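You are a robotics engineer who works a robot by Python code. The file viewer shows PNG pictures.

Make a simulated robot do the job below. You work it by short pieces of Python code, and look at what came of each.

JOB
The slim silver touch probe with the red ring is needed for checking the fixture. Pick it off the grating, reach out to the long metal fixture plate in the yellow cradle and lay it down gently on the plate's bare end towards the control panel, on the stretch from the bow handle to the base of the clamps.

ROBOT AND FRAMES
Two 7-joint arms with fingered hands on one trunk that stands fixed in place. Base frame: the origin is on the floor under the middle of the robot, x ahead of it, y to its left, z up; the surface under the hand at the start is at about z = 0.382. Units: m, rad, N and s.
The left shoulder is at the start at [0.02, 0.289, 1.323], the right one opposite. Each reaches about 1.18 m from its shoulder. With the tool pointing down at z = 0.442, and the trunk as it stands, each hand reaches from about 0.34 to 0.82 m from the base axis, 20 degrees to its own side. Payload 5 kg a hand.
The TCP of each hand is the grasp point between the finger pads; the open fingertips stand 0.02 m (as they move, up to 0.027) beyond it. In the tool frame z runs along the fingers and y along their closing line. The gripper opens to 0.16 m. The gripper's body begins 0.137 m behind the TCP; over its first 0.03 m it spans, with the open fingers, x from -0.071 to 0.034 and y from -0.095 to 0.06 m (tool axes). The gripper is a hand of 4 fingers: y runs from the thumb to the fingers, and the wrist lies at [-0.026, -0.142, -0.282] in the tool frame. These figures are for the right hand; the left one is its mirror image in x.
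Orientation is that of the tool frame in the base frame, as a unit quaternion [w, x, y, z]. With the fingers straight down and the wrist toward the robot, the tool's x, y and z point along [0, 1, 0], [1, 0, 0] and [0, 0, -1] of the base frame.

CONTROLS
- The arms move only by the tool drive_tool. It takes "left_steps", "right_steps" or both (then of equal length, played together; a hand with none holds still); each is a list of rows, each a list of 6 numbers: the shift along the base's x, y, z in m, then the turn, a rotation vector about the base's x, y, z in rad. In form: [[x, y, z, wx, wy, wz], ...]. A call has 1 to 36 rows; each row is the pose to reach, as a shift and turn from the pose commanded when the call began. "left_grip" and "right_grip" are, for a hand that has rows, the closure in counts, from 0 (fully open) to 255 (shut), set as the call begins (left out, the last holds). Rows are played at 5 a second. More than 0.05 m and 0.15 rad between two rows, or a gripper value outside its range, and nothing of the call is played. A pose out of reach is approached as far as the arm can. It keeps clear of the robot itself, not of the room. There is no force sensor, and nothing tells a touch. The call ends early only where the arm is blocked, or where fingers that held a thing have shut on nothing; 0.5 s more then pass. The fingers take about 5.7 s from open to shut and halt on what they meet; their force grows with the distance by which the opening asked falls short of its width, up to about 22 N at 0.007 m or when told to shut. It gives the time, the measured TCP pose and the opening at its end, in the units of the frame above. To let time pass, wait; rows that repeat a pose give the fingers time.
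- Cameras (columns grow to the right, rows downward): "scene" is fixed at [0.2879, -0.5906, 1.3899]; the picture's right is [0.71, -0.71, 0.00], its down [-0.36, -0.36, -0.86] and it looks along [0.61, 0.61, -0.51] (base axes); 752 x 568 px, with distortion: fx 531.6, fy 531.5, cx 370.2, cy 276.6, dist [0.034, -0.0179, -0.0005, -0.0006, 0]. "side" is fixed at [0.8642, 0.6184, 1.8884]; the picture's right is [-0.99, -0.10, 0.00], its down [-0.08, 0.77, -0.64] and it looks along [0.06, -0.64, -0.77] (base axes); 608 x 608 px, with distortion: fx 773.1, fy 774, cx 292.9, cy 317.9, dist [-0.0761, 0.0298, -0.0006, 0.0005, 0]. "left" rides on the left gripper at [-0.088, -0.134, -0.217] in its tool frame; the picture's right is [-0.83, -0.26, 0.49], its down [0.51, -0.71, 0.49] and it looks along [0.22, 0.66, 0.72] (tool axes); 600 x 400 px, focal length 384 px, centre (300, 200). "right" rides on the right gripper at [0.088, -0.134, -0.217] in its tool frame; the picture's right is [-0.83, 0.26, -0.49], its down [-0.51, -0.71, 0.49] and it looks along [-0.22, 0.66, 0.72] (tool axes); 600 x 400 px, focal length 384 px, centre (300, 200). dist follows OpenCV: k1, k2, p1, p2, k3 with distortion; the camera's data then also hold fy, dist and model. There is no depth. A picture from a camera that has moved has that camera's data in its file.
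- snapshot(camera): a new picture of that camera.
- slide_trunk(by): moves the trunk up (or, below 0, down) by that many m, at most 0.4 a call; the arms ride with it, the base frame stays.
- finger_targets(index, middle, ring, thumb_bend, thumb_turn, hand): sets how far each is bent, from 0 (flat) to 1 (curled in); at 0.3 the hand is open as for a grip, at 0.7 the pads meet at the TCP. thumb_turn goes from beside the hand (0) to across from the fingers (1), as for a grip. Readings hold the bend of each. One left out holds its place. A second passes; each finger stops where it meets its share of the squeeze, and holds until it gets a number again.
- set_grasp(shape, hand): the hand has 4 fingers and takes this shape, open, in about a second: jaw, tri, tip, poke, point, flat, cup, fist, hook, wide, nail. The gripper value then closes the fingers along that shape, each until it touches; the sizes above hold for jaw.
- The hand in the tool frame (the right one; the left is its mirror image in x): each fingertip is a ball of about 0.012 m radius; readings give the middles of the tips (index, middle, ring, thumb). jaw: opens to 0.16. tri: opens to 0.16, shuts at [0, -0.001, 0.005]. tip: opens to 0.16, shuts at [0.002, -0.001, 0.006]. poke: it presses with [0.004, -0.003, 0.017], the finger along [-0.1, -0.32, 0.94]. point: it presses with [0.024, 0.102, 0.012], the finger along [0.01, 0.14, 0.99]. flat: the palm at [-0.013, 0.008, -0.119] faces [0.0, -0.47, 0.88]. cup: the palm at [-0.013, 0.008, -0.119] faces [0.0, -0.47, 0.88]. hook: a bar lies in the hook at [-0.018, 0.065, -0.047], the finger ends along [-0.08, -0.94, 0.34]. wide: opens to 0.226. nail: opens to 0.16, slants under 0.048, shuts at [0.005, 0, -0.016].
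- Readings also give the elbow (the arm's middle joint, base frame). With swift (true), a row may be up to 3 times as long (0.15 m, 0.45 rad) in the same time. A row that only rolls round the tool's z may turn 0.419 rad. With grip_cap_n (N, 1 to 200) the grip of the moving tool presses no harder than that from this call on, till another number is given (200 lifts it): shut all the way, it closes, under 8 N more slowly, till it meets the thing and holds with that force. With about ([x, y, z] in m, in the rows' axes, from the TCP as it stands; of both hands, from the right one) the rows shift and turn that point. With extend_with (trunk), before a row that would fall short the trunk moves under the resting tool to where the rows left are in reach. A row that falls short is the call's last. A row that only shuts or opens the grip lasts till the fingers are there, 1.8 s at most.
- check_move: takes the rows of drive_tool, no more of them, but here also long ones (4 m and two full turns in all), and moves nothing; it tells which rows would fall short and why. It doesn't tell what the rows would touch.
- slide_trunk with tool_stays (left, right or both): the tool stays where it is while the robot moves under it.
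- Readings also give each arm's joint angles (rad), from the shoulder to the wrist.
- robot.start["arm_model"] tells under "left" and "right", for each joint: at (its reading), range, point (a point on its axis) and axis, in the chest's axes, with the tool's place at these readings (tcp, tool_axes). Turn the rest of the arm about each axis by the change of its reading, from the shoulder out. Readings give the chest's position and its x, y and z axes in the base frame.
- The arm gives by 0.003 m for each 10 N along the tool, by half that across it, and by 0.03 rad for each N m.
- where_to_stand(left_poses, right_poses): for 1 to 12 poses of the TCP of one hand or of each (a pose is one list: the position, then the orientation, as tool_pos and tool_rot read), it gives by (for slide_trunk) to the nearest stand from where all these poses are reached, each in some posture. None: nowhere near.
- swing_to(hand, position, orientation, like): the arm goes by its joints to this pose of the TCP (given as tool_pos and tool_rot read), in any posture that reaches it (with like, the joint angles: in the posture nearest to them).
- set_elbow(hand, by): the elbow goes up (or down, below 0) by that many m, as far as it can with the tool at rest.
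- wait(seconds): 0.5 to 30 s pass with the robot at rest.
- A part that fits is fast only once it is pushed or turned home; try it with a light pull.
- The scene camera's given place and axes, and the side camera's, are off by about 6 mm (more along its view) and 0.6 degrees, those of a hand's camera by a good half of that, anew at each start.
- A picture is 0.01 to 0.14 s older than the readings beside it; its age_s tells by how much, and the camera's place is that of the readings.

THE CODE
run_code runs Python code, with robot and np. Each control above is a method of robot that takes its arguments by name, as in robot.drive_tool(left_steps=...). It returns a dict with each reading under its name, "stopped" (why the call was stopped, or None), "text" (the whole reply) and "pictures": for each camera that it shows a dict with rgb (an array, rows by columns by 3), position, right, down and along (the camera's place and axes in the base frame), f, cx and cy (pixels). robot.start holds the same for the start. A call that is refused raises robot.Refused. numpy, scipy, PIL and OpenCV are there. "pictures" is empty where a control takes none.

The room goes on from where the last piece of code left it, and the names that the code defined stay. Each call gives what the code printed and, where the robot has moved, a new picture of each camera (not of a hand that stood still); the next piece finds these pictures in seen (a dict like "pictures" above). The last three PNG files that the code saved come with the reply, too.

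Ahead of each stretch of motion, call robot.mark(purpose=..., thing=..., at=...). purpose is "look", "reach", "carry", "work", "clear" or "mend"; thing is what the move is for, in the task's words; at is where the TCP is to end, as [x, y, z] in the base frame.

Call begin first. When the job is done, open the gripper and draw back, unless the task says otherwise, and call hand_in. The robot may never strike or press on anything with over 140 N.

Request:
begin()

```text
The code runs in /workdir/runs/start0.
time: 0.0
left_tool_pos: [0.664, 0.1921, 1.1361]
left_tool_rot: [-0.001, 0.707, 0.707, 0.0]
left_gripper_width: 0.1594
left_shape: jaw
left_bend: [0.3, 0.3, 0.3, 0.3, 0.97]
left_fingertips: [[-0.0115, 0.0909, 0.0054], [0.0186, 0.0916, 0.006], [0.048, 0.0928, -0.0007], [0.0002, -0.0932, 0.0033]]
left_joint angles: [2.745, -0.14, 0.07, 2.047, 0.211, -0.044, -0.054]
left_elbow: [0.2231, 0.2259, 1.719]
right_tool_pos: [0.7261, -0.4013, 1.1342]
right_tool_rot: [-0.002, 0.707, 0.707, 0.0]
right_gripper_width: 0.1596
right_shape: jaw
right_bend: [0.3, 0.3, 0.3, 0.3, 0.97]
right_fingertips: [[0.0111, 0.0914, 0.0053], [-0.0191, 0.0922, 0.0058], [-0.0473, 0.0925, 0.0004], [-0.0005, -0.0923, 0.0028]]
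right_joint angles: [2.644, 0.265, -0.087, 1.831, -0.185, -0.147, -0.094]
right_elbow: [0.2546, -0.4074, 1.6828]
trunk travel left (down, up): [-0.325, 0.365]
chest position: [0.0098, -0.0021, 1.3222]
chest axes: [[1.0, 0.0, -0.0072], [0.0, 1.0, 0.0015], [0.0072, -0.0015, 1.0]]
at 0 s; pictures: scene, right, left, side
```

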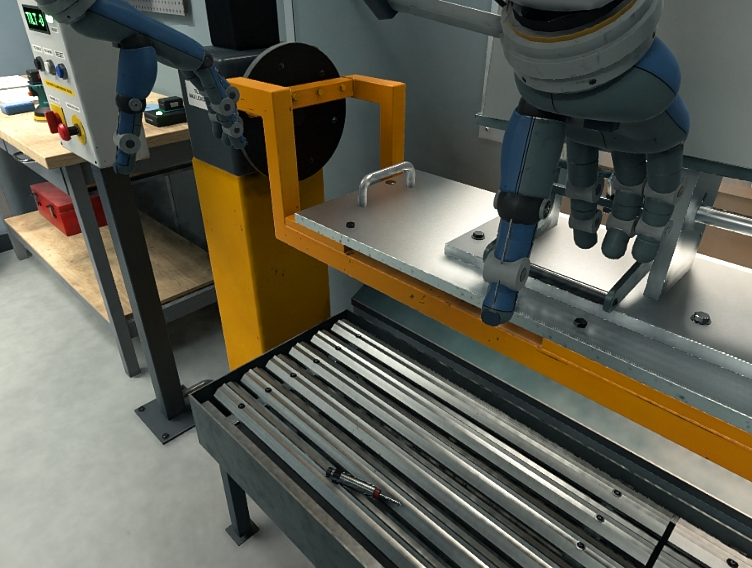

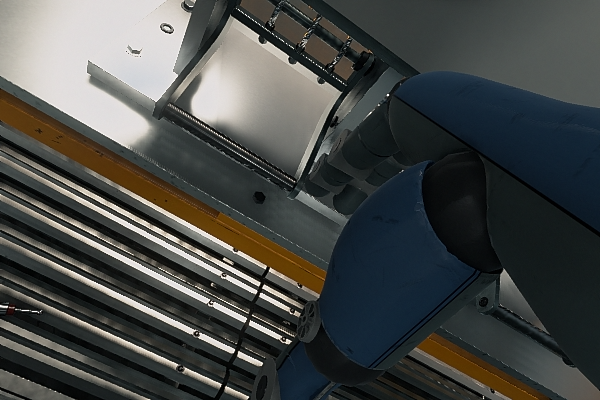

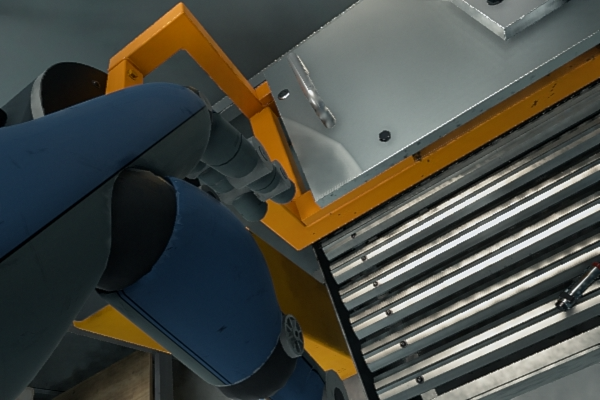

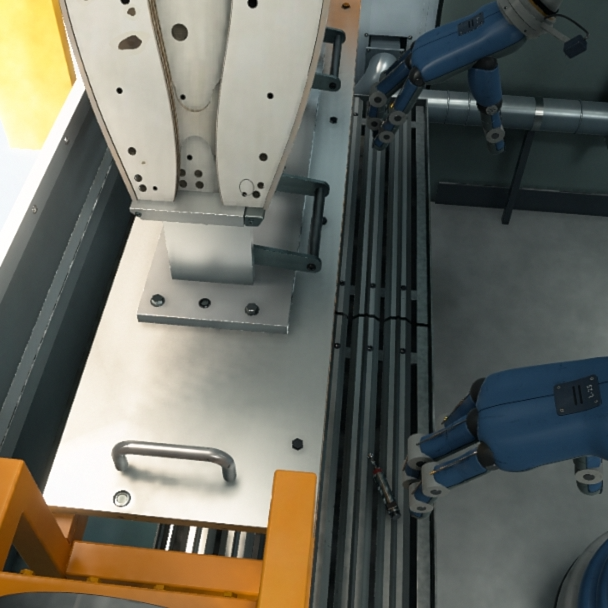

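```python
import cv2, numpy as np
from PIL import Image
S=robot.start
print(S.keys())
P=S['pictures']
for k,v in P.items():
    print(k,{a:(b if a!='rgb' else b.shape) for a,b in v.items()})
    Image.fromarray(v['rgb']).save(f'{k}0.png')
print(S['arm_model'])
def crop(p,x0,y0,x1,y1,s,name,grid=True):
    im=p['rgb'][y0:y1,x0:x1]
    im=cv2.resize(im,None,fx=s,fy=s,interpolation=cv2.INTER_CUBIC).copy()
    if grid:
        step=10 if (x1-x0)<=160 else 20 if (x1-x0)<=320 else 50
        for x in range((x0//step+1)*step,x1,step):
            X=int((x-x0+.5)*s); cv2.line(im,(X,0),(X,8),(0,255,0),1); cv2.putText(im,str(x),(X-12,20),0,.35,(0,255,0),1)
        for y in range((y0//step+1)*step,y1,step):
            Y=int((y-y0+.5)*s); cv2.line(im,(0,Y),(8,Y),(0,255,0),1); cv2.putText(im,str(y),(10,Y+4),0,.35,(0,255,0),1)
    Image.fromarray(im).save(name)
crop(P['scene'],310,445,420,525,9,'a.png')
crop(P['side'],345,440,425,530,9,'b.png')
crop(P['left'],520,240,600,330,9,'c.png')
```

```text
dict_keys(['stopped', 'text', 'time', 'left_tool_pos', 'left_tool_rot', 'left_gripper_width', 'left_shape', 'left_bend', 'left_fingertips', 'left_joint angles', 'left_elbow', 'right_tool_pos', 'right_tool_rot', 'right_gripper_width', 'right_shape', 'right_bend', 'right_fingertips', 'right_joint angles', 'right_elbow', 'trunk travel left (down, up)', 'chest position', 'chest axes', 'pictures', 'arm_model'])
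scene {'position': array([ 0.2879, -0.5906,  1.3899]), 'right': array([ 0.707 , -0.7072,  0.    ]), 'down': array([-0.3589, -0.3588, -0.8616]), 'along': array([ 0.6094,  0.6092, -0.5075]), 'f': 531.6, 'cx': 370.2, 'cy': 276.6, 'fy': 531.5, 'dist': array([ 0.034 , -0.0179, -0.0005, -0.0006,  0.    ]), 'model': 'radial', 'age_s': 0.029, 'rgb': (568, 752, 3)}
right {'position': array([ 0.5931, -0.3129,  1.3504]), 'right': array([ 0.26  , -0.8355,  0.4841]), 'down': array([-0.71  , -0.5051, -0.4906]), 'along': array([ 0.6544, -0.2162, -0.7245]), 'f': 384.0, 'cx': 300.0, 'cy': 200.0, 'age_s': 0.032, 'rgb': (400, 600, 3)}
left {'position': array([0.5317, 0.1046, 1.3545]), 'right': array([-0.2591, -0.8335, -0.4879]), 'down': array([-0.7092,  0.5071, -0.4898]), 'along': array([ 0.6557,  0.2192, -0.7226]), 'f': 384.0, 'cx': 300.0, 'cy': 200.0, 'age_s': 0.031, 'rgb': (400, 600, 3)}
side {'position': array([0.8642, 0.6184, 1.8884]), 'right': array([-0.995 , -0.0998,  0.    ]), 'down': array([-0.0768,  0.7653, -0.6391]), 'along': array([ 0.0638, -0.6359, -0.7691]), 'f': 773.1, 'cx': 292.9, 'cy': 317.9, 'fy': 774.0, 'dist': array([-0.0761,  0.0298, -0.0006,  0.0005,  0.    ]), 'model': 'radial', 'age_s': 0.047, 'rgb': (608, 608, 3)}
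{'left': {'at': [2.74593, -0.14032, 0.07069, 2.0464, 0.21206, -0.04294, -0.0548], 'range': [[-1.15192, 2.96706], [-0.40143, 2.56563], [-2.56563, 2.56563], [0.03491, 2.51327], [-2.86234, 2.86234], [-2.00713, 2.00713], [-3.00197, 3.00197]], 'point': [[0.0105, 0.2103, 0.0007], [0.0105, 0.2911, 0.0006], [0.0608, 0.2725, 0.1235], [0.21, 0.2267, 0.3971], [0.3215, 0.2214, 0.3183], [0.5027, 0.2216, 0.104], [0.5364, 0.2215, 0.0605]], 'axis': [[0.0, -1.0, 0.0015], [-0.9255, 0.0006, 0.3787], [-0.375, 0.1385, -0.9166], [0.1182, 0.9878, 0.101], [-0.6457, -0.0008, 0.7636], [0.0432, -0.9984, 0.0355], [-0.6123, 0.0016, 0.7906]], 'slides': [False, False, False, False, False, False, False], 'tcp': [0.6489, 0.1947, -0.176], 'tool_axes': [[0.0001, 1.0, -0.002], [0.9999, 0.0, 0.0132], [0.0132, -0.002, -0.9999]]}, 'right': {'at': [2.64417, 0.26529, -0.08779, 1.83172, -0.18518, -0.14748, -0.09477], 'range': [[-1.15192, 2.96706], [-0.40143, 2.56563], [-2.56563, 2.56563], [0.03491, 2.51327], [-2.86234, 2.86234], [-2.00713, 2.00713], [-3.00197, 3.00197]], 'point': [[0.0105, -0.2062, 0.0013], [0.0105, -0.2871, 0.0015], [0.0715, -0.3221, 0.1157], [0.2438, -0.4067, 0.3654], [0.362, -0.4182, 0.2981], [0.5645, -0.4225, 0.1037], [0.5982, -0.4226, 0.0602]], 'axis': [[0.0, -1.0, 0.0015], [0.8822, -0.0007, -0.4709], [0.4544, -0.261, 0.8517], [0.2004, 0.9616, 0.1877], [0.7214, -0.0152, -0.6923], [-0.0749, -0.9956, -0.0562], [0.6124, -0.0015, -0.7905]], 'slides': [False, False, False, False, False, False, False], 'tcp': [0.7107, -0.3966, -0.1763], 'tool_axes': [[0.0001, 1.0, -0.0018], [0.9999, 0.0, 0.0134], [0.0134, -0.0018, -0.9999]]}}
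at 0 s; pictures: a.png, b.png, c.png
```

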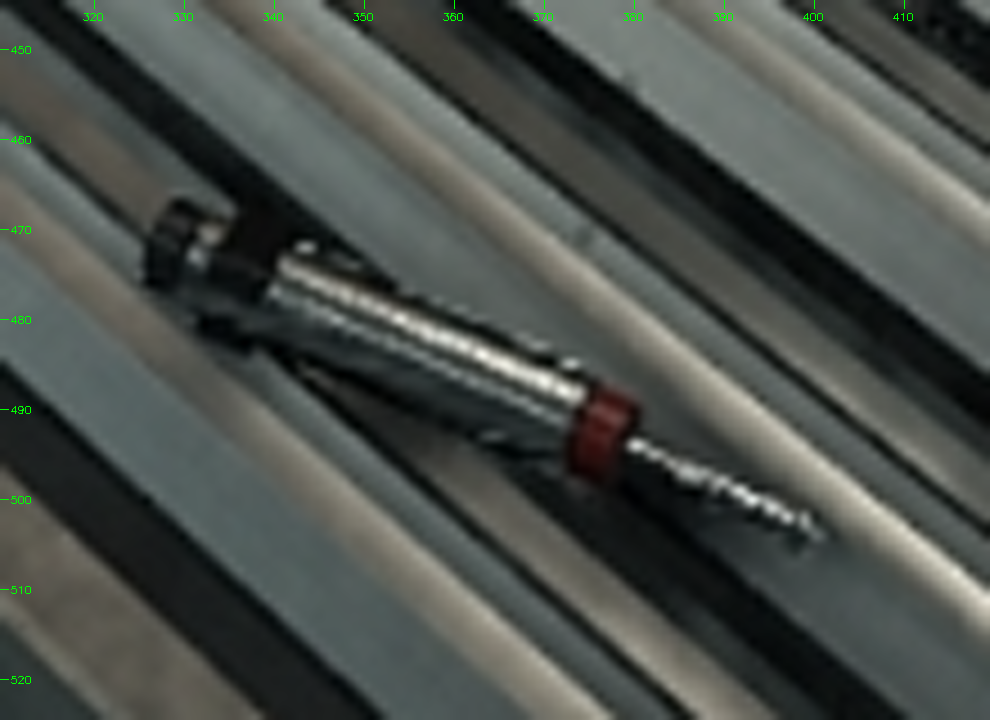

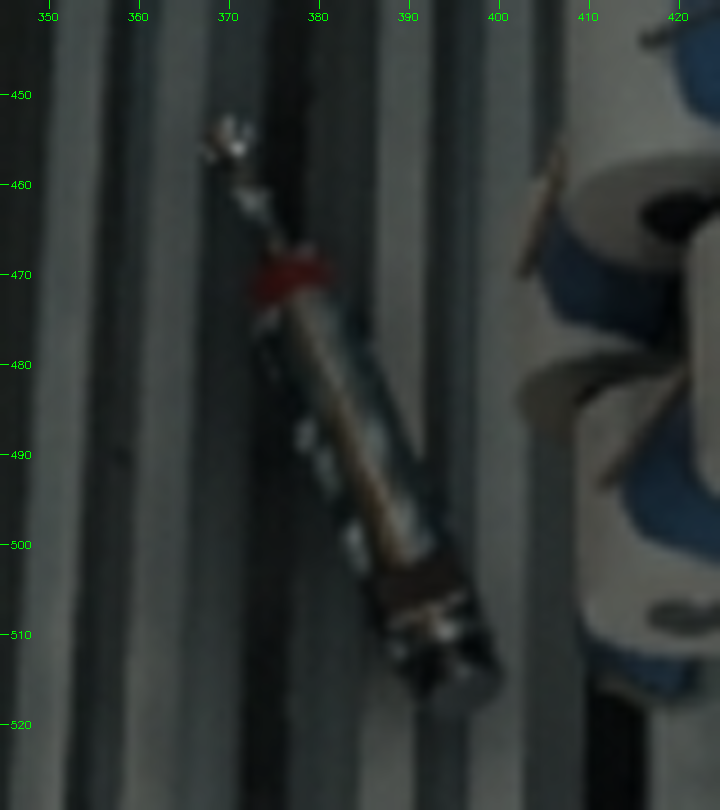

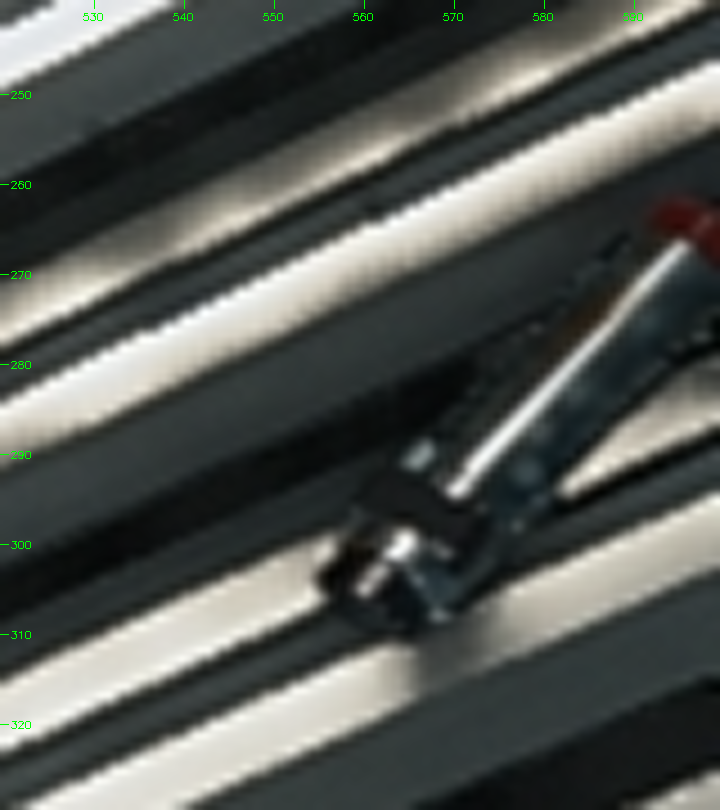

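```python
def ray(p,u,v):
    K=np.array([[p['f'],0,p['cx']],[0,p.get('fy',p['f']),p['cy']],[0,0,1]])
    d=np.array(p.get('dist',np.zeros(5)),float)
    x,y=cv2.undistortPoints(np.array([[[u,v]]],float),K,d)[0,0]
    r=x*p['right']+y*p['down']+p['along']
    return np.array(p['position']),r/np.linalg.norm(r)
def proj(p,X):
    X=np.atleast_2d(X)-p['position']
    c=np.stack([X@p['right'],X@p['down'],X@p['along']],1)
    K=np.array([[p['f'],0,p['cx']],[0,p.get('fy',p['f']),p['cy']],[0,0,1]])
    d=np.array(p.get('dist',np.zeros(5)),float)
    return cv2.projectPoints(c.astype(float),np.zeros(3),np.zeros(3),K,d)[0][:,0]
def tri(obs):
    A=np.zeros((3,3));b=np.zeros(3)
    for p,u,v in obs:
        o,r=ray(p,u,v);M=np.eye(3)-np.outer(r,r);A+=M;b+=M@o
    X=np.linalg.solve(A,b)
    return X,[np.round(proj(p,X)[0]-[u,v],1) for p,u,v in obs]
def onz(p,u,v,z):
    o,r=ray(p,u,v);return o+r*(z-o[2])/r[2]
np.set_printoptions(precision=4,suppress=True)
sc,sd,L,R=P['scene'],P['side'],P['left'],P['right']
print('ring',tri([(sc,376.5,492.5),(sd,377,470.3),(L,597,265)]))
print('tip',tri([(sc,400,503.5),(sd,370,455)]))
print('butt',tri([(sc,327.5,471),(sd,396,515.5),(L,561,306)]))
crop(R,0,280,70,340,12,'a.png')
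crop(sc,270,130,530,330,4,'b.png')
crop(sd,20,260,340,560,3,'c.png')
```

```text
ring (array([ 0.7682, -0.1329,  0.5262]), [array([ 2.1, -0.4]), array([2.3, 1.3]), array([-1. , -0.7])])
tip (array([ 0.7862, -0.1736,  0.5157]), [array([ 0.8, -0.3]), array([0.6, 0.5])])
butt (array([ 0.7296, -0.0367,  0.5354]), [array([1.9, 0. ]), array([2.6, 0.7]), array([-1.8, -0.8])])
at 0 s; pictures: a.png, b.png, c.png
```

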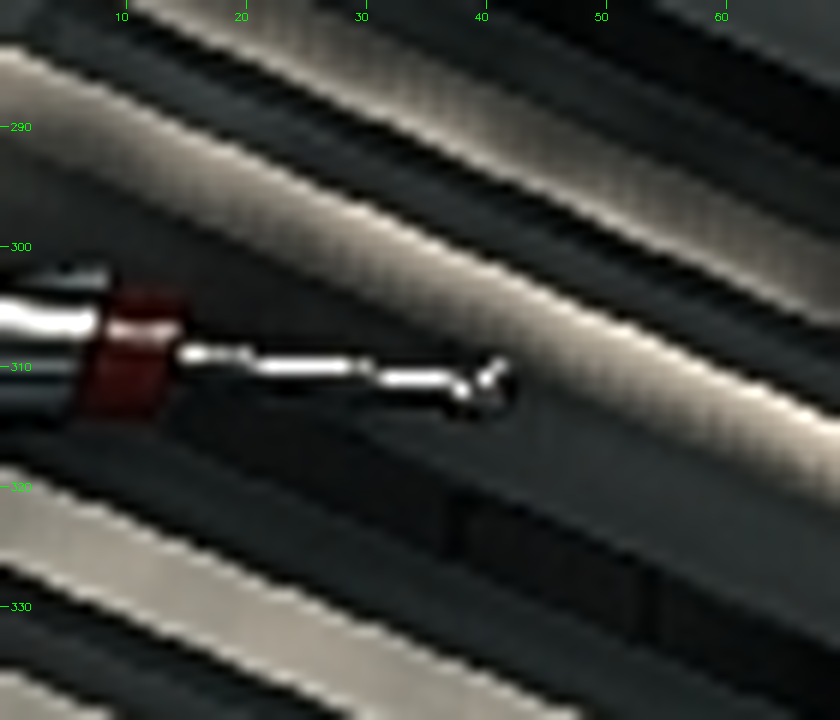

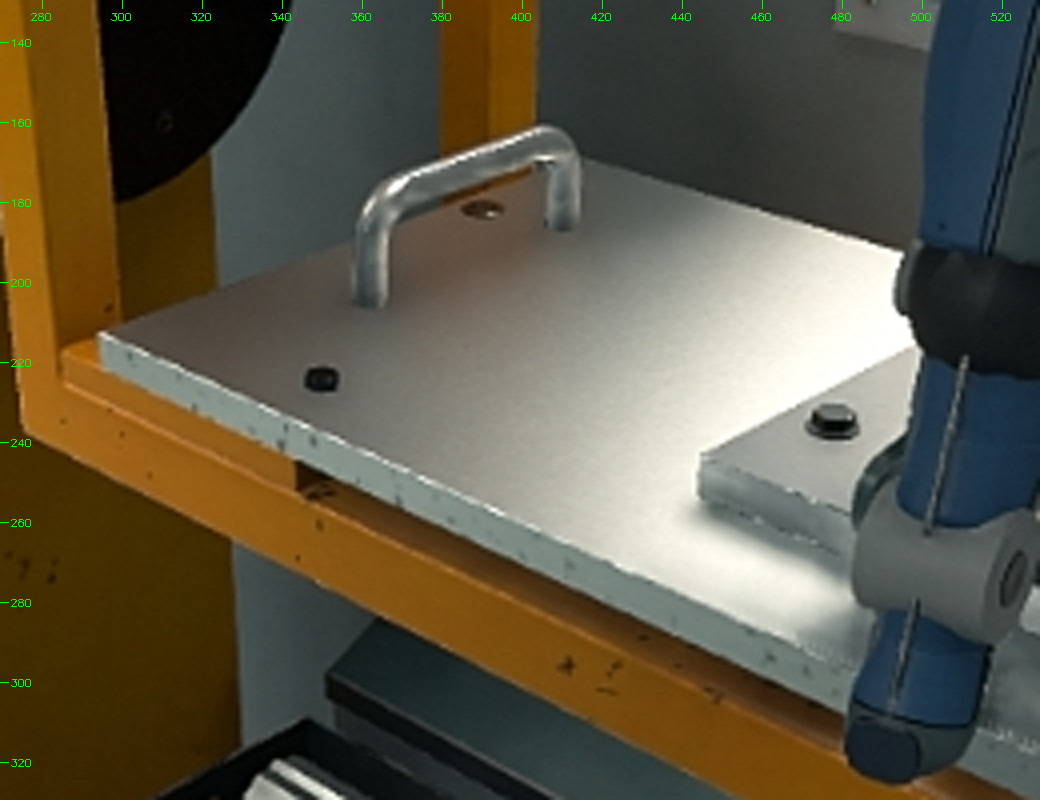

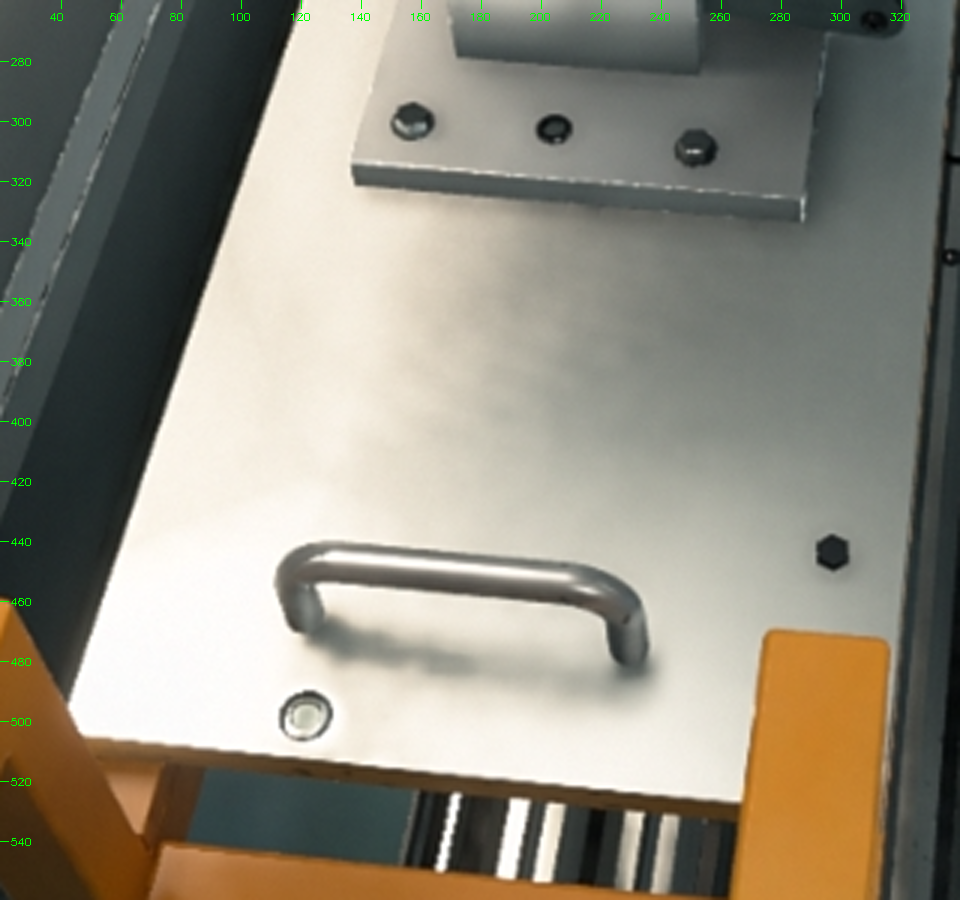

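```python
crop(sc,10,0,130,170,6,'a.png')
crop(L,240,0,600,260,3,'b.png')
crop(R,60,0,320,230,4,'c.png')
```

```text
at 0 s; pictures: a.png, b.png, c.png
```

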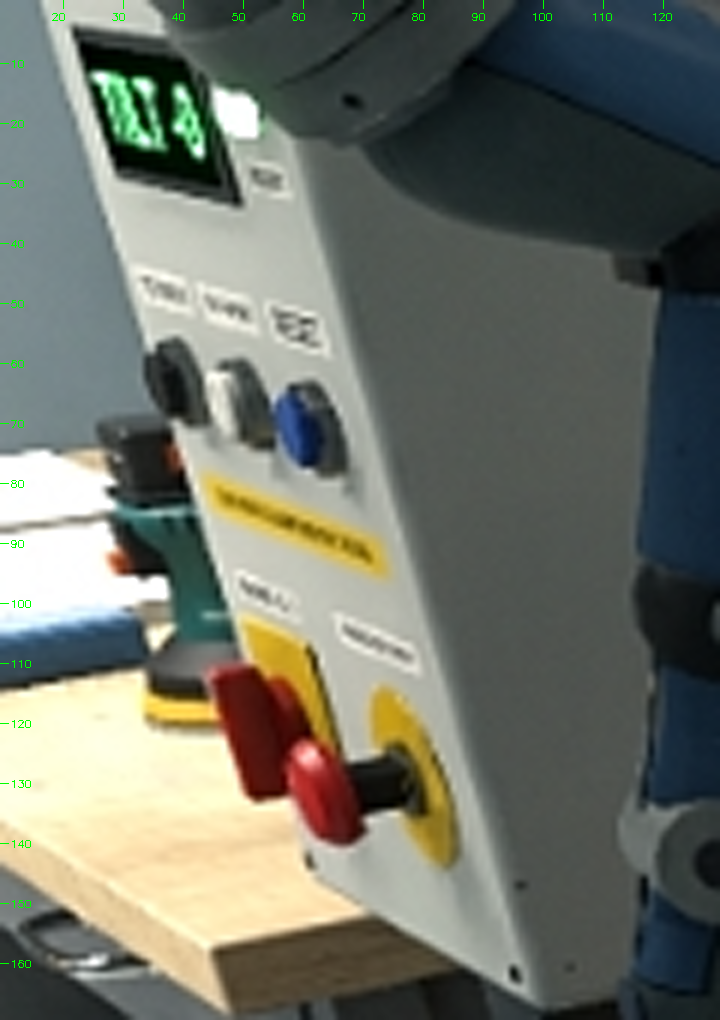

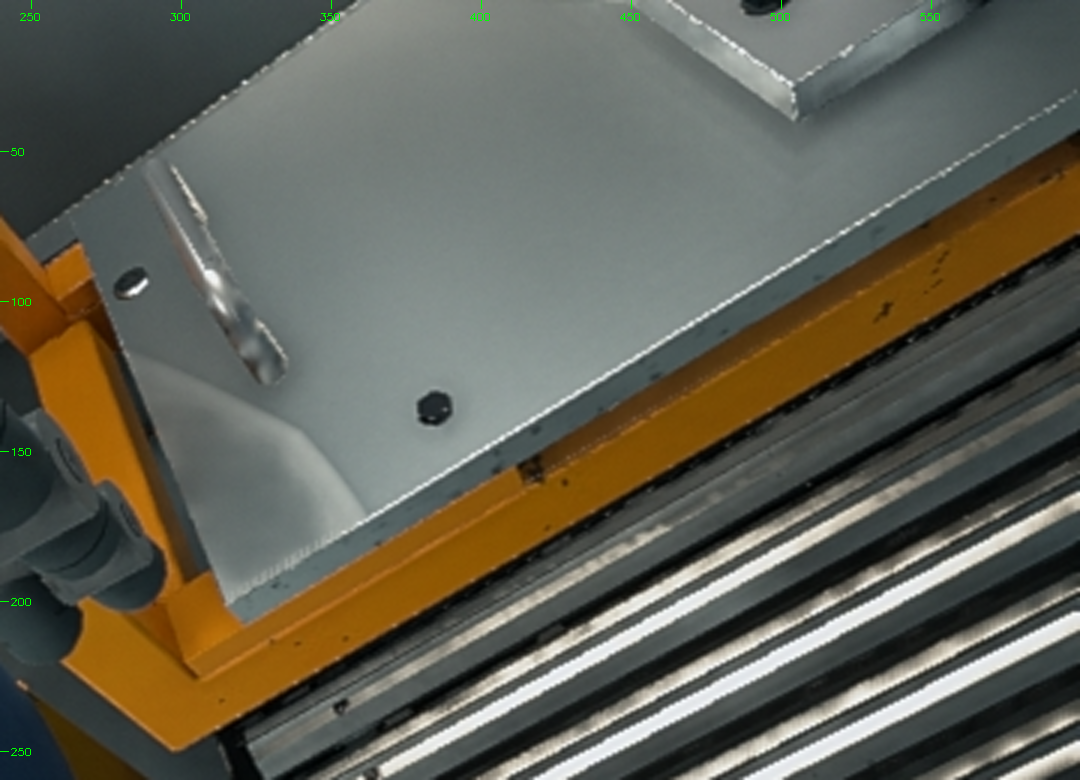

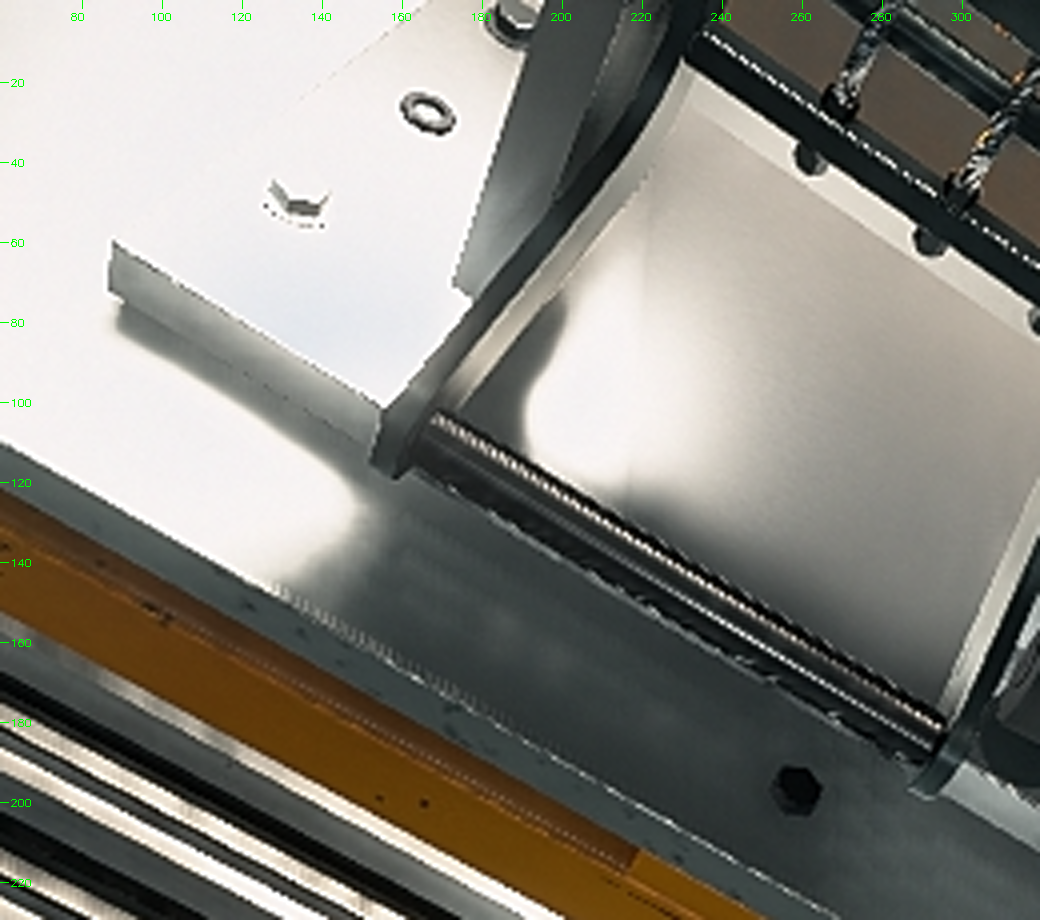

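```python
crop(sc,180,300,420,460,5,'a.png')
crop(L,300,210,460,400,5,'b.png')
crop(R,150,220,310,400,5,'c.png')
```

```text
at 0 s; pictures: a.png, b.png, c.png
```

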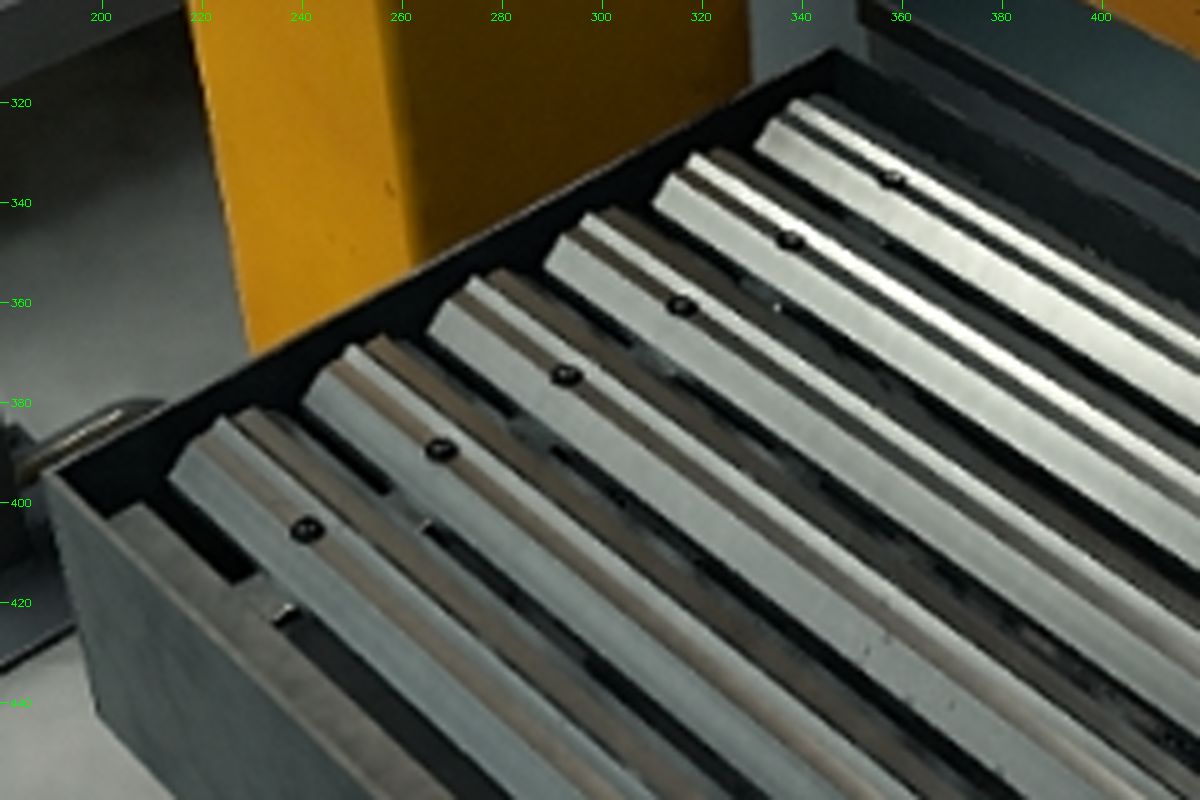

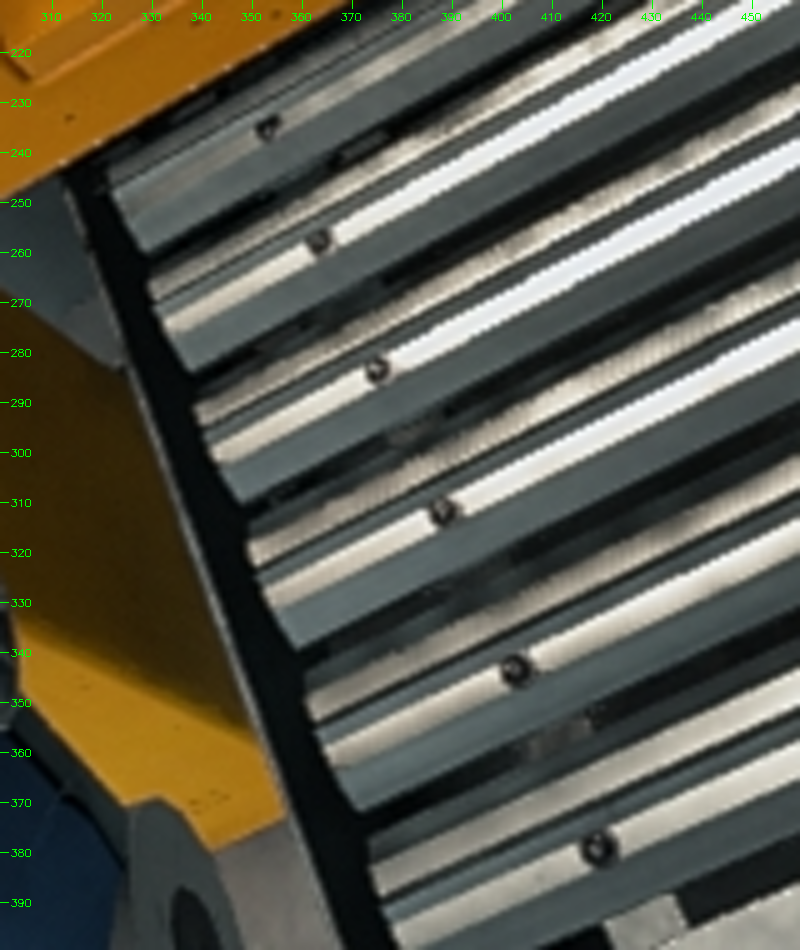

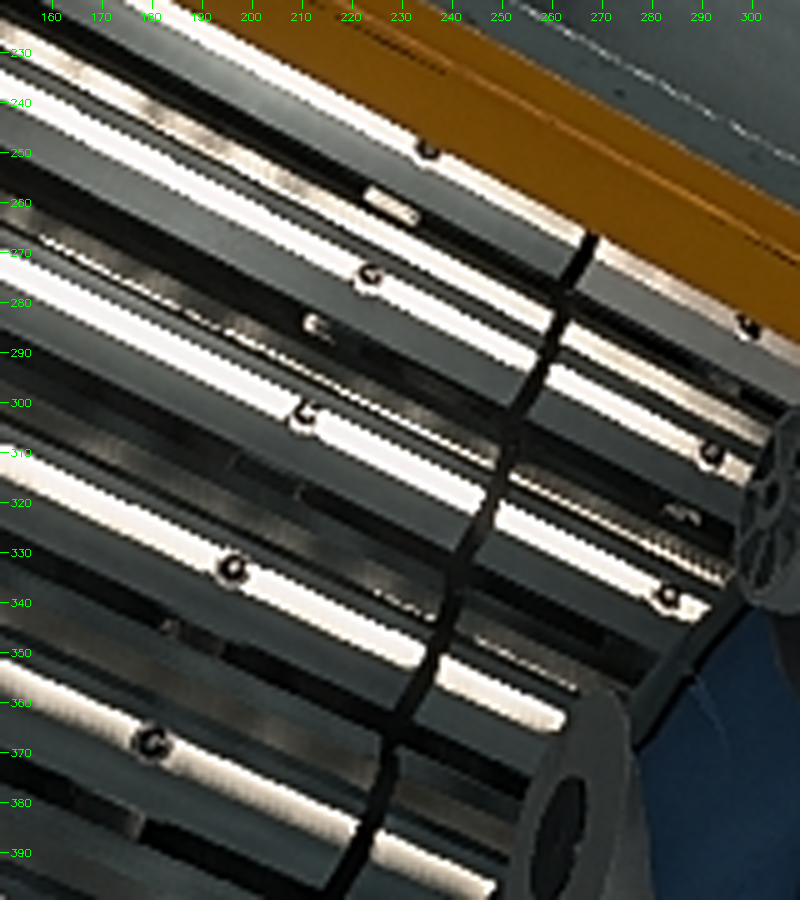

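```python
crop(sc,540,450,752,568,5,'a.png')
crop(sd,320,260,440,380,8,'b.png')
crop(sc,480,130,752,400,4,'c.png')
```

```text
at 0 s; pictures: a.png, b.png, c.png
```

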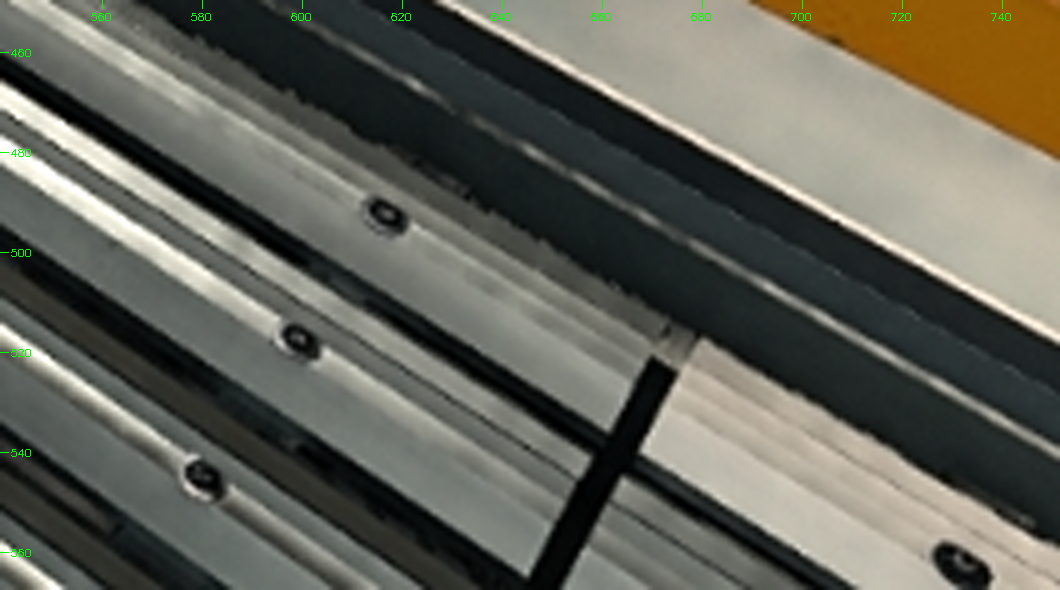

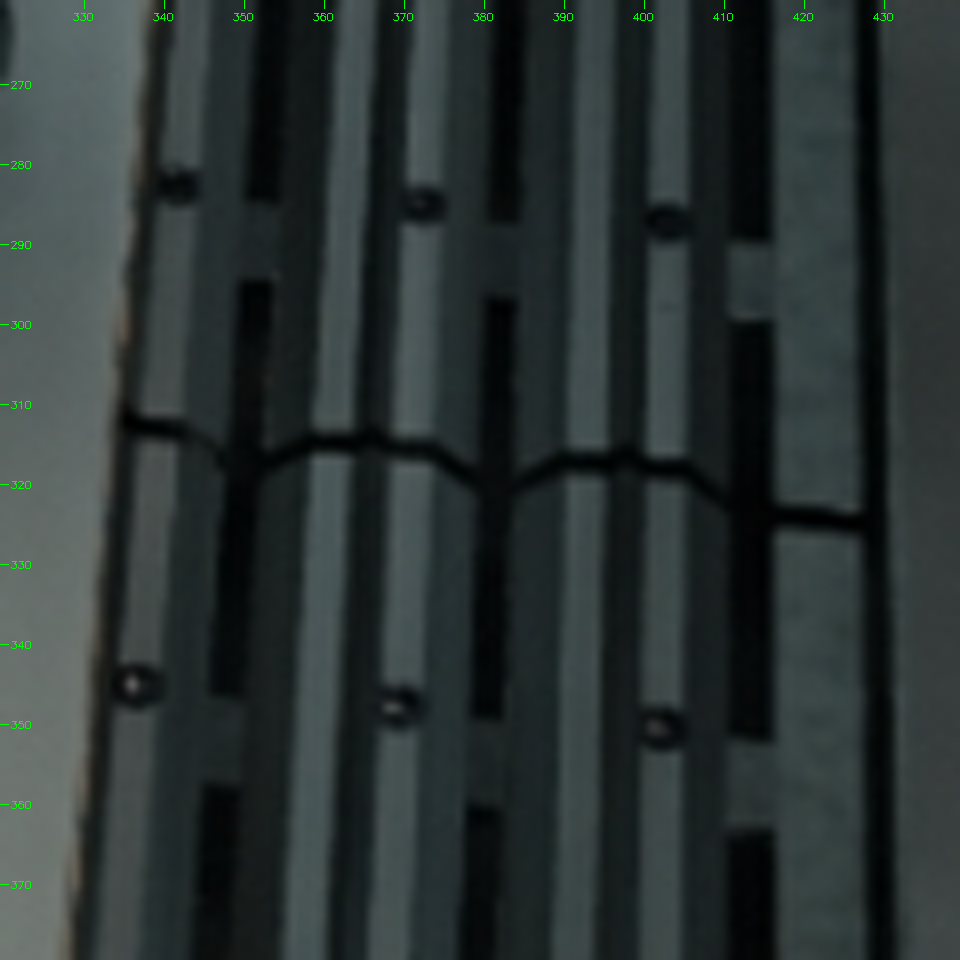

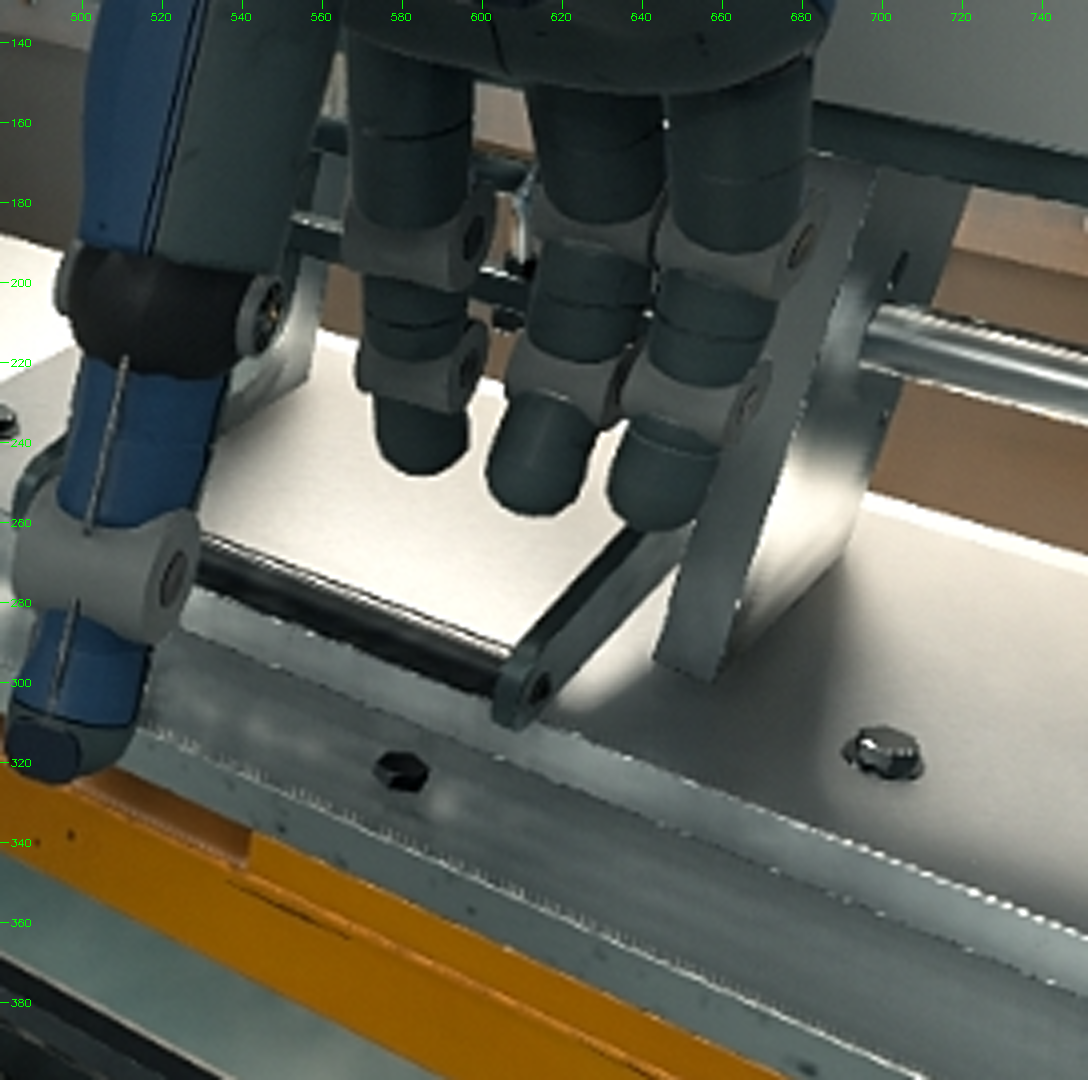

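```python
from scipy.optimize import least_squares
from scipy.spatial.transform import Rotation as Rot
def c2p(X,Y,x0,y0,s): return (X/s+x0-.5,Y/s+y0-.5)
F={}
F['ring']={'sc':c2p(603,432,310,445,9),'sd':c2p(290,277,345,440,9),'R':c2p(133,355,0,280,12)}
F['tip']={'sc':c2p(805,530,310,445,9),'sd':c2p(229,142,345,440,9),'R':c2p(482,388,0,280,12)}
F['butt']={'sc':c2p(165,240,310,445,9),'sd':c2p(462,680,345,440,9),'L':c2p(372,598,520,240,9)}
F['bolt1']={'sc':c2p(322,377,270,130,4),'sd':c2p(832,551,20,260,3),'L':c2p(434,407,240,0,3)}
F['cbt']={'sc':c2p(699,456,270,130,4),'sd':c2p(805,199,20,260,3),'L':c2p(793,86,240,0,3),'R':c2p(113,240,60,0,4)}
F['cbb']={'sc':c2p(697,496,270,130,4),'sd':c2p(804,221,20,260,3),'L':c2p(795,119,240,0,3),'R':c2p(107,292,60,0,4)}
F['bolt2']={'sc':c2p(402,768,480,130,4),'R':c2p(798,787,60,0,4)}
F['hex']={'sc':c2p(833,413,270,130,4),'sd':c2p(695,143,20,260,3),'R':c2p(301,184,60,0,4)}
F['hole']={'sc':c2p(482,209,270,130,4),'sd':c2p(306,715,20,260,3),'L':c2p(131,283,240,0,3)}
F['pc']={'sc':c2p(99,334,270,130,4),'L':c2p(224,603,240,0,3)}
F['wash']={'sd':c2p(554,128,20,260,3),'R':c2p(428,112,60,0,4)}
for i,(a,b) in enumerate(zip([(892,178),(790,240),(681,305),(565,374),(440,449),(306,529)],[(268,127),(319,241),(377,370),(444,512),(516,670),(599,848)])):
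    F[f'gA{i}']={'sc':c2p(*a,180,300,5),'L':c2p(*b,300,210,5)}
Rr=[(428,149),(370,274),(304,412),(232,568),(152,742)]
Ss=[(386,215),(299,340),(203,478)]
Dd={3:(135,685),4:(397,707),5:(661,728)}
for i in range(5):
    F[f'gB{i}']={'R':c2p(*Rr[i],150,220,5)}
    if i<3:F[f'gB{i}']['sc']=c2p(*Ss[i],540,450,5)
    if i in Dd:F[f'gB{i}']['sd']=c2p(*Dd[i],320,260,8)
F['gC0']={'sc':c2p(962,564,540,450,5),'R':c2p(750,326,150,220,5)}
C0={'sc':sc,'sd':sd,'L':L,'R':R}
for k,o in F.items(): print(k,tri([(C0[c],*uv) for c,uv in o.items()]))
def adj(p,d):
    q=dict(p);Rm=Rot.from_rotvec(d[3:]).as_matrix()
    q['position']=p['position']+d[:3]
    for a in('right','down','along'):q[a]=Rm@p[a]
    return q
cn=list(C0);fn=list(F)
def res(x):
    cams={c:adj(C0[c],x[6*i:6*i+6]) for i,c in enumerate(cn)}
    r=[]
    for j,k in enumerate(fn):
        X=x[24+3*j:27+3*j]
        for c,uv in F[k].items(): r+=list((proj(cams[c],X)[0]-uv)/0.5)
    for i,c in enumerate(cn):
        s=1 if c in('sc','sd') else .55
        r+=list(x[6*i:6*i+3]/(.004*s))+list(x[6*i+3:6*i+6]/(.006*s))
    return np.array(r)
x0=np.r_[np.zeros(24),np.concatenate([tri([(C0[c],*uv) for c,uv in F[k].items()])[0] for k in fn])]
sol=least_squares(res,x0,loss='soft_l1')
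print(sol.x[:24].reshape(4,6),np.abs(res(sol.x)).max(),sol.cost)
C={c:adj(C0[c],sol.x[6*i:6*i+6]) for i,c in enumerate(cn)}
for k,o in F.items(): print(k,tri([(C[c],*uv) for c,uv in o.items()]))
```

```text
ring (array([ 0.768 , -0.1323,  0.5262]), [array([ 1.8, -0.6]), array([2.7, 1.6]), array([ 1.4, -1.2])])
tip (array([ 0.7845, -0.172 ,  0.516 ]), [array([ 0.6, -0.3]), array([1.4, 0.9]), array([ 1.2, -0.8])])
butt (array([ 0.7299, -0.0372,  0.5352]), [array([ 1.8, -0.1]), array([2.6, 1. ]), array([-1.5, -1. ])])
bolt1 (array([0.9089, 0.0797, 0.9666]), [array([1.6, 0.4]), array([2.8, 1.7]), array([-1.6, -1.5])])
cbt (array([ 0.9434, -0.1153,  0.9814]), [array([1.5, 1.2]), array([1.4, 0.1]), array([-1.6, -0.7]), array([-1.5, -1.1])])
cbb (array([ 0.9438, -0.1156,  0.9622]), [array([1.5, 1.2]), array([1.5, 0.4]), array([-0.7, -0.1]), array([-0.8, -2.3])])
bolt2 (array([ 0.9049, -0.3733,  0.9716]), [array([-0.5,  0.2]), array([ 0.5, -0.2])])
hex (array([ 1.0031, -0.1396,  0.9892]), [array([1.2, 1.2]), array([0.9, 0.2]), array([-0.9, -2.5])])
hole (array([1.1304, 0.1847, 0.9646]), [array([1.2, 0. ]), array([2.1, 2.1]), array([-0.7, -1. ])])
pc (array([0.8711, 0.2045, 0.9631]), [array([ 0.4, -0.4]), array([0.2, 0.7])])
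wash (array([ 1.0789, -0.148 ,  0.9816]), [array([0.4, 0.6]), array([ 0.7, -0.3])])
gA0 (array([1.086 , 0.2543, 0.5216]), [array([ 0., -0.]), array([-0.,  0.])])
gA1 (array([1.0132, 0.2552, 0.5197]), [array([ 0.2, -0.2]), array([0. , 0.3])])
gA2 (array([0.9389, 0.2556, 0.5189]), [array([ 0.2, -0.1]), array([0. , 0.2])])
gA3 (array([0.8638, 0.2543, 0.52  ]), [array([ 0.1, -0.1]), array([-0. ,  0.2])])
gA4 (array([0.7901, 0.2546, 0.5192]), [array([ 0.3, -0.2]), array([0. , 0.3])])
gA5 (array([0.716 , 0.2538, 0.5196]), [array([ 0.3, -0.2]), array([0. , 0.4])])
gB0 (array([ 1.0906, -0.4476,  0.5198]), [array([ 0.6, -0.2]), array([-0.8,  0.2])])
gB1 (array([ 1.0164, -0.4477,  0.5195]), [array([ 0.6, -0.2]), array([-0.8,  0.2])])
gB2 (array([ 0.9432, -0.4475,  0.5172]), [array([ 0.7, -0.2]), array([-0.9,  0.1])])
gB3 (array([ 0.8713, -0.4487,  0.512 ]), [array([ 0.9, -0.7]), array([0.8, 0.6])])
gB4 (array([ 0.7974, -0.4492,  0.5108]), [array([ 0.9, -0.8]), array([0.8, 0.6])])
gC0 (array([ 1.0902, -0.6396,  0.5212]), [array([-1.4,  0.4]), array([ 0.8, -0.4])])
[[ 0.0038  0.0003 -0.0062  0.0045  0.0019 -0.0034]
 [-0.0017  0.0021  0.0034 -0.0013  0.0062  0.0025]
 [ 0.0006 -0.0014 -0.0005 -0.0001 -0.0002 -0.0023]
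 [-0.001   0.0005  0.0007 -0.0021  0.      0.0006]] 1.9999539594573434 11.611398366336978
ring (array([ 0.7638, -0.1342,  0.5316]), [array([ 0.5, -0.3]), array([0.7, 0.5]), array([ 0.4, -0.2])])
tip (array([ 0.7801, -0.1736,  0.5216]), [array([-0.5, -0.1]), array([-0.3, -0.2]), array([0.2, 0.2])])
butt (array([ 0.7264, -0.0387,  0.5406]), [array([ 0.1, -0. ]), array([ 0.1, -0. ]), array([-0.2,  0.1])])
bolt1 (array([0.9068, 0.0764, 0.9662]), [array([-0.1,  0.2]), array([0.3, 0.4]), array([-0.1, -0.7])])
cbt (array([ 0.9407, -0.1176,  0.9817]), [array([ 0., -0.]), array([-0.2, -0.3]), array([-0.4, -0.2]), array([-0.5,  0.6])])
cbb (array([ 0.941 , -0.1179,  0.9627]), [array([0.1, 0. ]), array([-0.1,  0. ]), array([0.5, 0.4]), array([ 0.1, -0.7])])
bolt2 (array([ 0.9084, -0.3739,  0.9661]), [array([ 0., -0.]), array([-0.,  0.])])
hex (array([ 0.9998, -0.1422,  0.9889]), [array([-0.1,  0.2]), array([-0. , -0.1]), array([ 0. , -0.2])])
hole (array([1.129 , 0.1815, 0.9629]), [array([-0.1, -0. ]), array([-0.2, -0.1]), array([0.1, 0.1])])
pc (array([0.875, 0.203, 0.96 ]), [array([ 0.2, -0.2]), array([0.1, 0.3])])
wash (array([ 1.0744, -0.1484,  0.9836]), [array([0.1, 0.1]), array([ 0.2, -0.1])])
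gA0 (array([1.0867, 0.2515, 0.522 ]), [array([-0.,  0.]), array([-0., -0.])])
gA1 (array([1.014 , 0.2524, 0.5204]), [array([ 0.1, -0.1]), array([0. , 0.2])])
gA2 (array([0.9397, 0.2528, 0.52  ]), [array([ 0., -0.]), array([-0.,  0.])])
gA3 (array([0.8648, 0.2517, 0.5214]), [array([-0.1,  0. ]), array([-0.1, -0.1])])
gA4 (array([0.7913, 0.2519, 0.5211]), [array([-0., -0.]), array([-0. , -0.1])])
gA5 (array([0.7174, 0.2512, 0.5219]), [array([-0., -0.]), array([-0. , -0.1])])
gB0 (array([ 1.0899, -0.4478,  0.5181]), [array([-0.,  0.]), array([ 0. , -0.1])])
gB1 (array([ 1.015 , -0.4479,  0.519 ]), [array([0., 0.]), array([-0., -0.])])
gB2 (array([ 0.9413, -0.4476,  0.5181]), [array([ 0.1, -0. ]), array([-0.1, -0. ])])
gB3 (array([ 0.8657, -0.4474,  0.5202]), [array([-0.1,  0.1]), array([-0.1, -0.1])])
gB4 (array([ 0.7923, -0.448 ,  0.5196]), [array([-0.1,  0.1]), array([-0.1, -0.1])])
gC0 (array([ 1.0882, -0.6393,  0.5206]), [array([ 0.1, -0.1]), array([-0.1,  0. ])])
at 0 s; pictures: none, as the robot has not moved
```

```python
def ony(p,u,v,y):
    o,r=ray(p,u,v);return o+r*(y-o[1])/r[1]
print(tri([(C['sc'],*c2p(302,404,180,300,5)),(C['L'],*c2p(362,812,300,210,5))]))
print(tri([(C['sc'],*c2p(428,328,180,300,5)),(C['L'],*c2p(298,650,300,210,5))]))
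print(tri([(C['sc'],*c2p(543,264,180,300,5)),(C['L'],*c2p(243,503,300,210,5))]))
for pt in [(45,472),(105,518),(140,502),(168,480),(190,440),(210,431),(219,416),(232,418),(250,407),(302,404),(322,366),(341,358),(348,344),(362,345),(381,334),(428,328),(446,298),(465,288),(472,276),(484,276),(500,268)]:
    print(pt,ony(C['sc'],*c2p(*pt,180,300,5),0.343))
print()
for pt in [(125,420),(185,432),(222,460),(260,465),(312,443),(350,443),(372,438),(393,448),(432,452),(478,485),(515,485),(565,462),(610,462),(628,456),(645,467),(688,470),(728,500),(772,516),(865,524)]:
    print(pt,ony(C['sd'],*c2p(*pt,320,260,8),-0.5435))
def avg(cam,n=6):
    ims=[];
    for i in range(n):
        r=robot.snapshot(camera=cam);p=r['pictures'][cam];ims.append(p['rgb'].astype(float))
    p=dict(p);p['rgb']=np.clip(np.mean(ims,0),0,255).astype(np.uint8);return p
def gam(p,g=.55):
    q=dict(p);q['rgb']=(255*(p['rgb']/255.)**g).astype(np.uint8);return q
crop(gam(sc),315,455,410,515,12,'a.png')
crop(gam(sd),355,445,415,525,12,'b.png')
crop(gam(L),540,250,600,320,12,'c.png')
```

```text
(array([0.771 , 0.3404, 0.5068]), [array([-0.2,  0.1]), array([-0.1, -0.2])])
(array([0.8443, 0.3401, 0.5102]), [array([-0.5,  0.3]), array([-0.1, -0.7])])
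(array([0.9174, 0.3398, 0.51  ]), [array([-0.3,  0.2]), array([-0.1, -0.4])])
(45, 472) [0.6438 0.343  0.5458]
(105, 518) [0.6659 0.343  0.5027]
(140, 502) [0.6837 0.343  0.5005]
(168, 480) [0.699 0.343 0.504]
(190, 440) [0.7134 0.343  0.5197]
(210, 431) [0.7239 0.343  0.5185]
(219, 416) [0.7297 0.343  0.5241]
(232, 418) [0.736  0.343  0.5189]
(250, 407) [0.7459 0.343  0.5194]
(302, 404) [0.7728 0.343  0.5043]
(322, 366) [0.7866 0.343  0.52  ]
(341, 358) [0.7973 0.343  0.5185]
(348, 344) [0.8022 0.343  0.5244]
(362, 345) [0.8097 0.343  0.5193]
(381, 334) [0.821  0.343  0.5195]
(428, 328) [0.8478 0.343  0.5074]
(446, 298) [0.8603 0.343  0.5194]
(465, 288) [0.872  0.343  0.5191]
(472, 276) [0.877 0.343 0.524]
(484, 276) [0.8841 0.343  0.52  ]
(500, 268) [0.8941 0.343  0.5194]

(125, 420) [ 0.875  -0.5435  0.5209]
(185, 432) [ 0.8574 -0.5435  0.5177]
(222, 460) [ 0.8459 -0.5435  0.5065]
(260, 465) [ 0.8347 -0.5435  0.5057]
(312, 443) [ 0.8204 -0.5435  0.5175]
(350, 443) [ 0.8095 -0.5435  0.5189]
(372, 438) [ 0.8033 -0.5435  0.5219]
(393, 448) [ 0.7969 -0.5435  0.5183]
(432, 452) [ 0.7856 -0.5435  0.5179]
(478, 485) [ 0.771  -0.5435  0.5048]
(515, 485) [ 0.7604 -0.5435  0.5062]
(565, 462) [ 0.7471 -0.5435  0.5183]
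(610, 462) [ 0.7342 -0.5435  0.52  ]
(628, 456) [ 0.7294 -0.5435  0.5233]
(645, 467) [ 0.724  -0.5435  0.5191]
(688, 470) [ 0.7116 -0.5435  0.5193]
(728, 500) [ 0.6985 -0.5435  0.5074]
(772, 516) [ 0.685  -0.5435  0.5018]
(865, 524) [ 0.658  -0.5435  0.5017]
at 0 s; pictures: a.png, b.png, c.png
```

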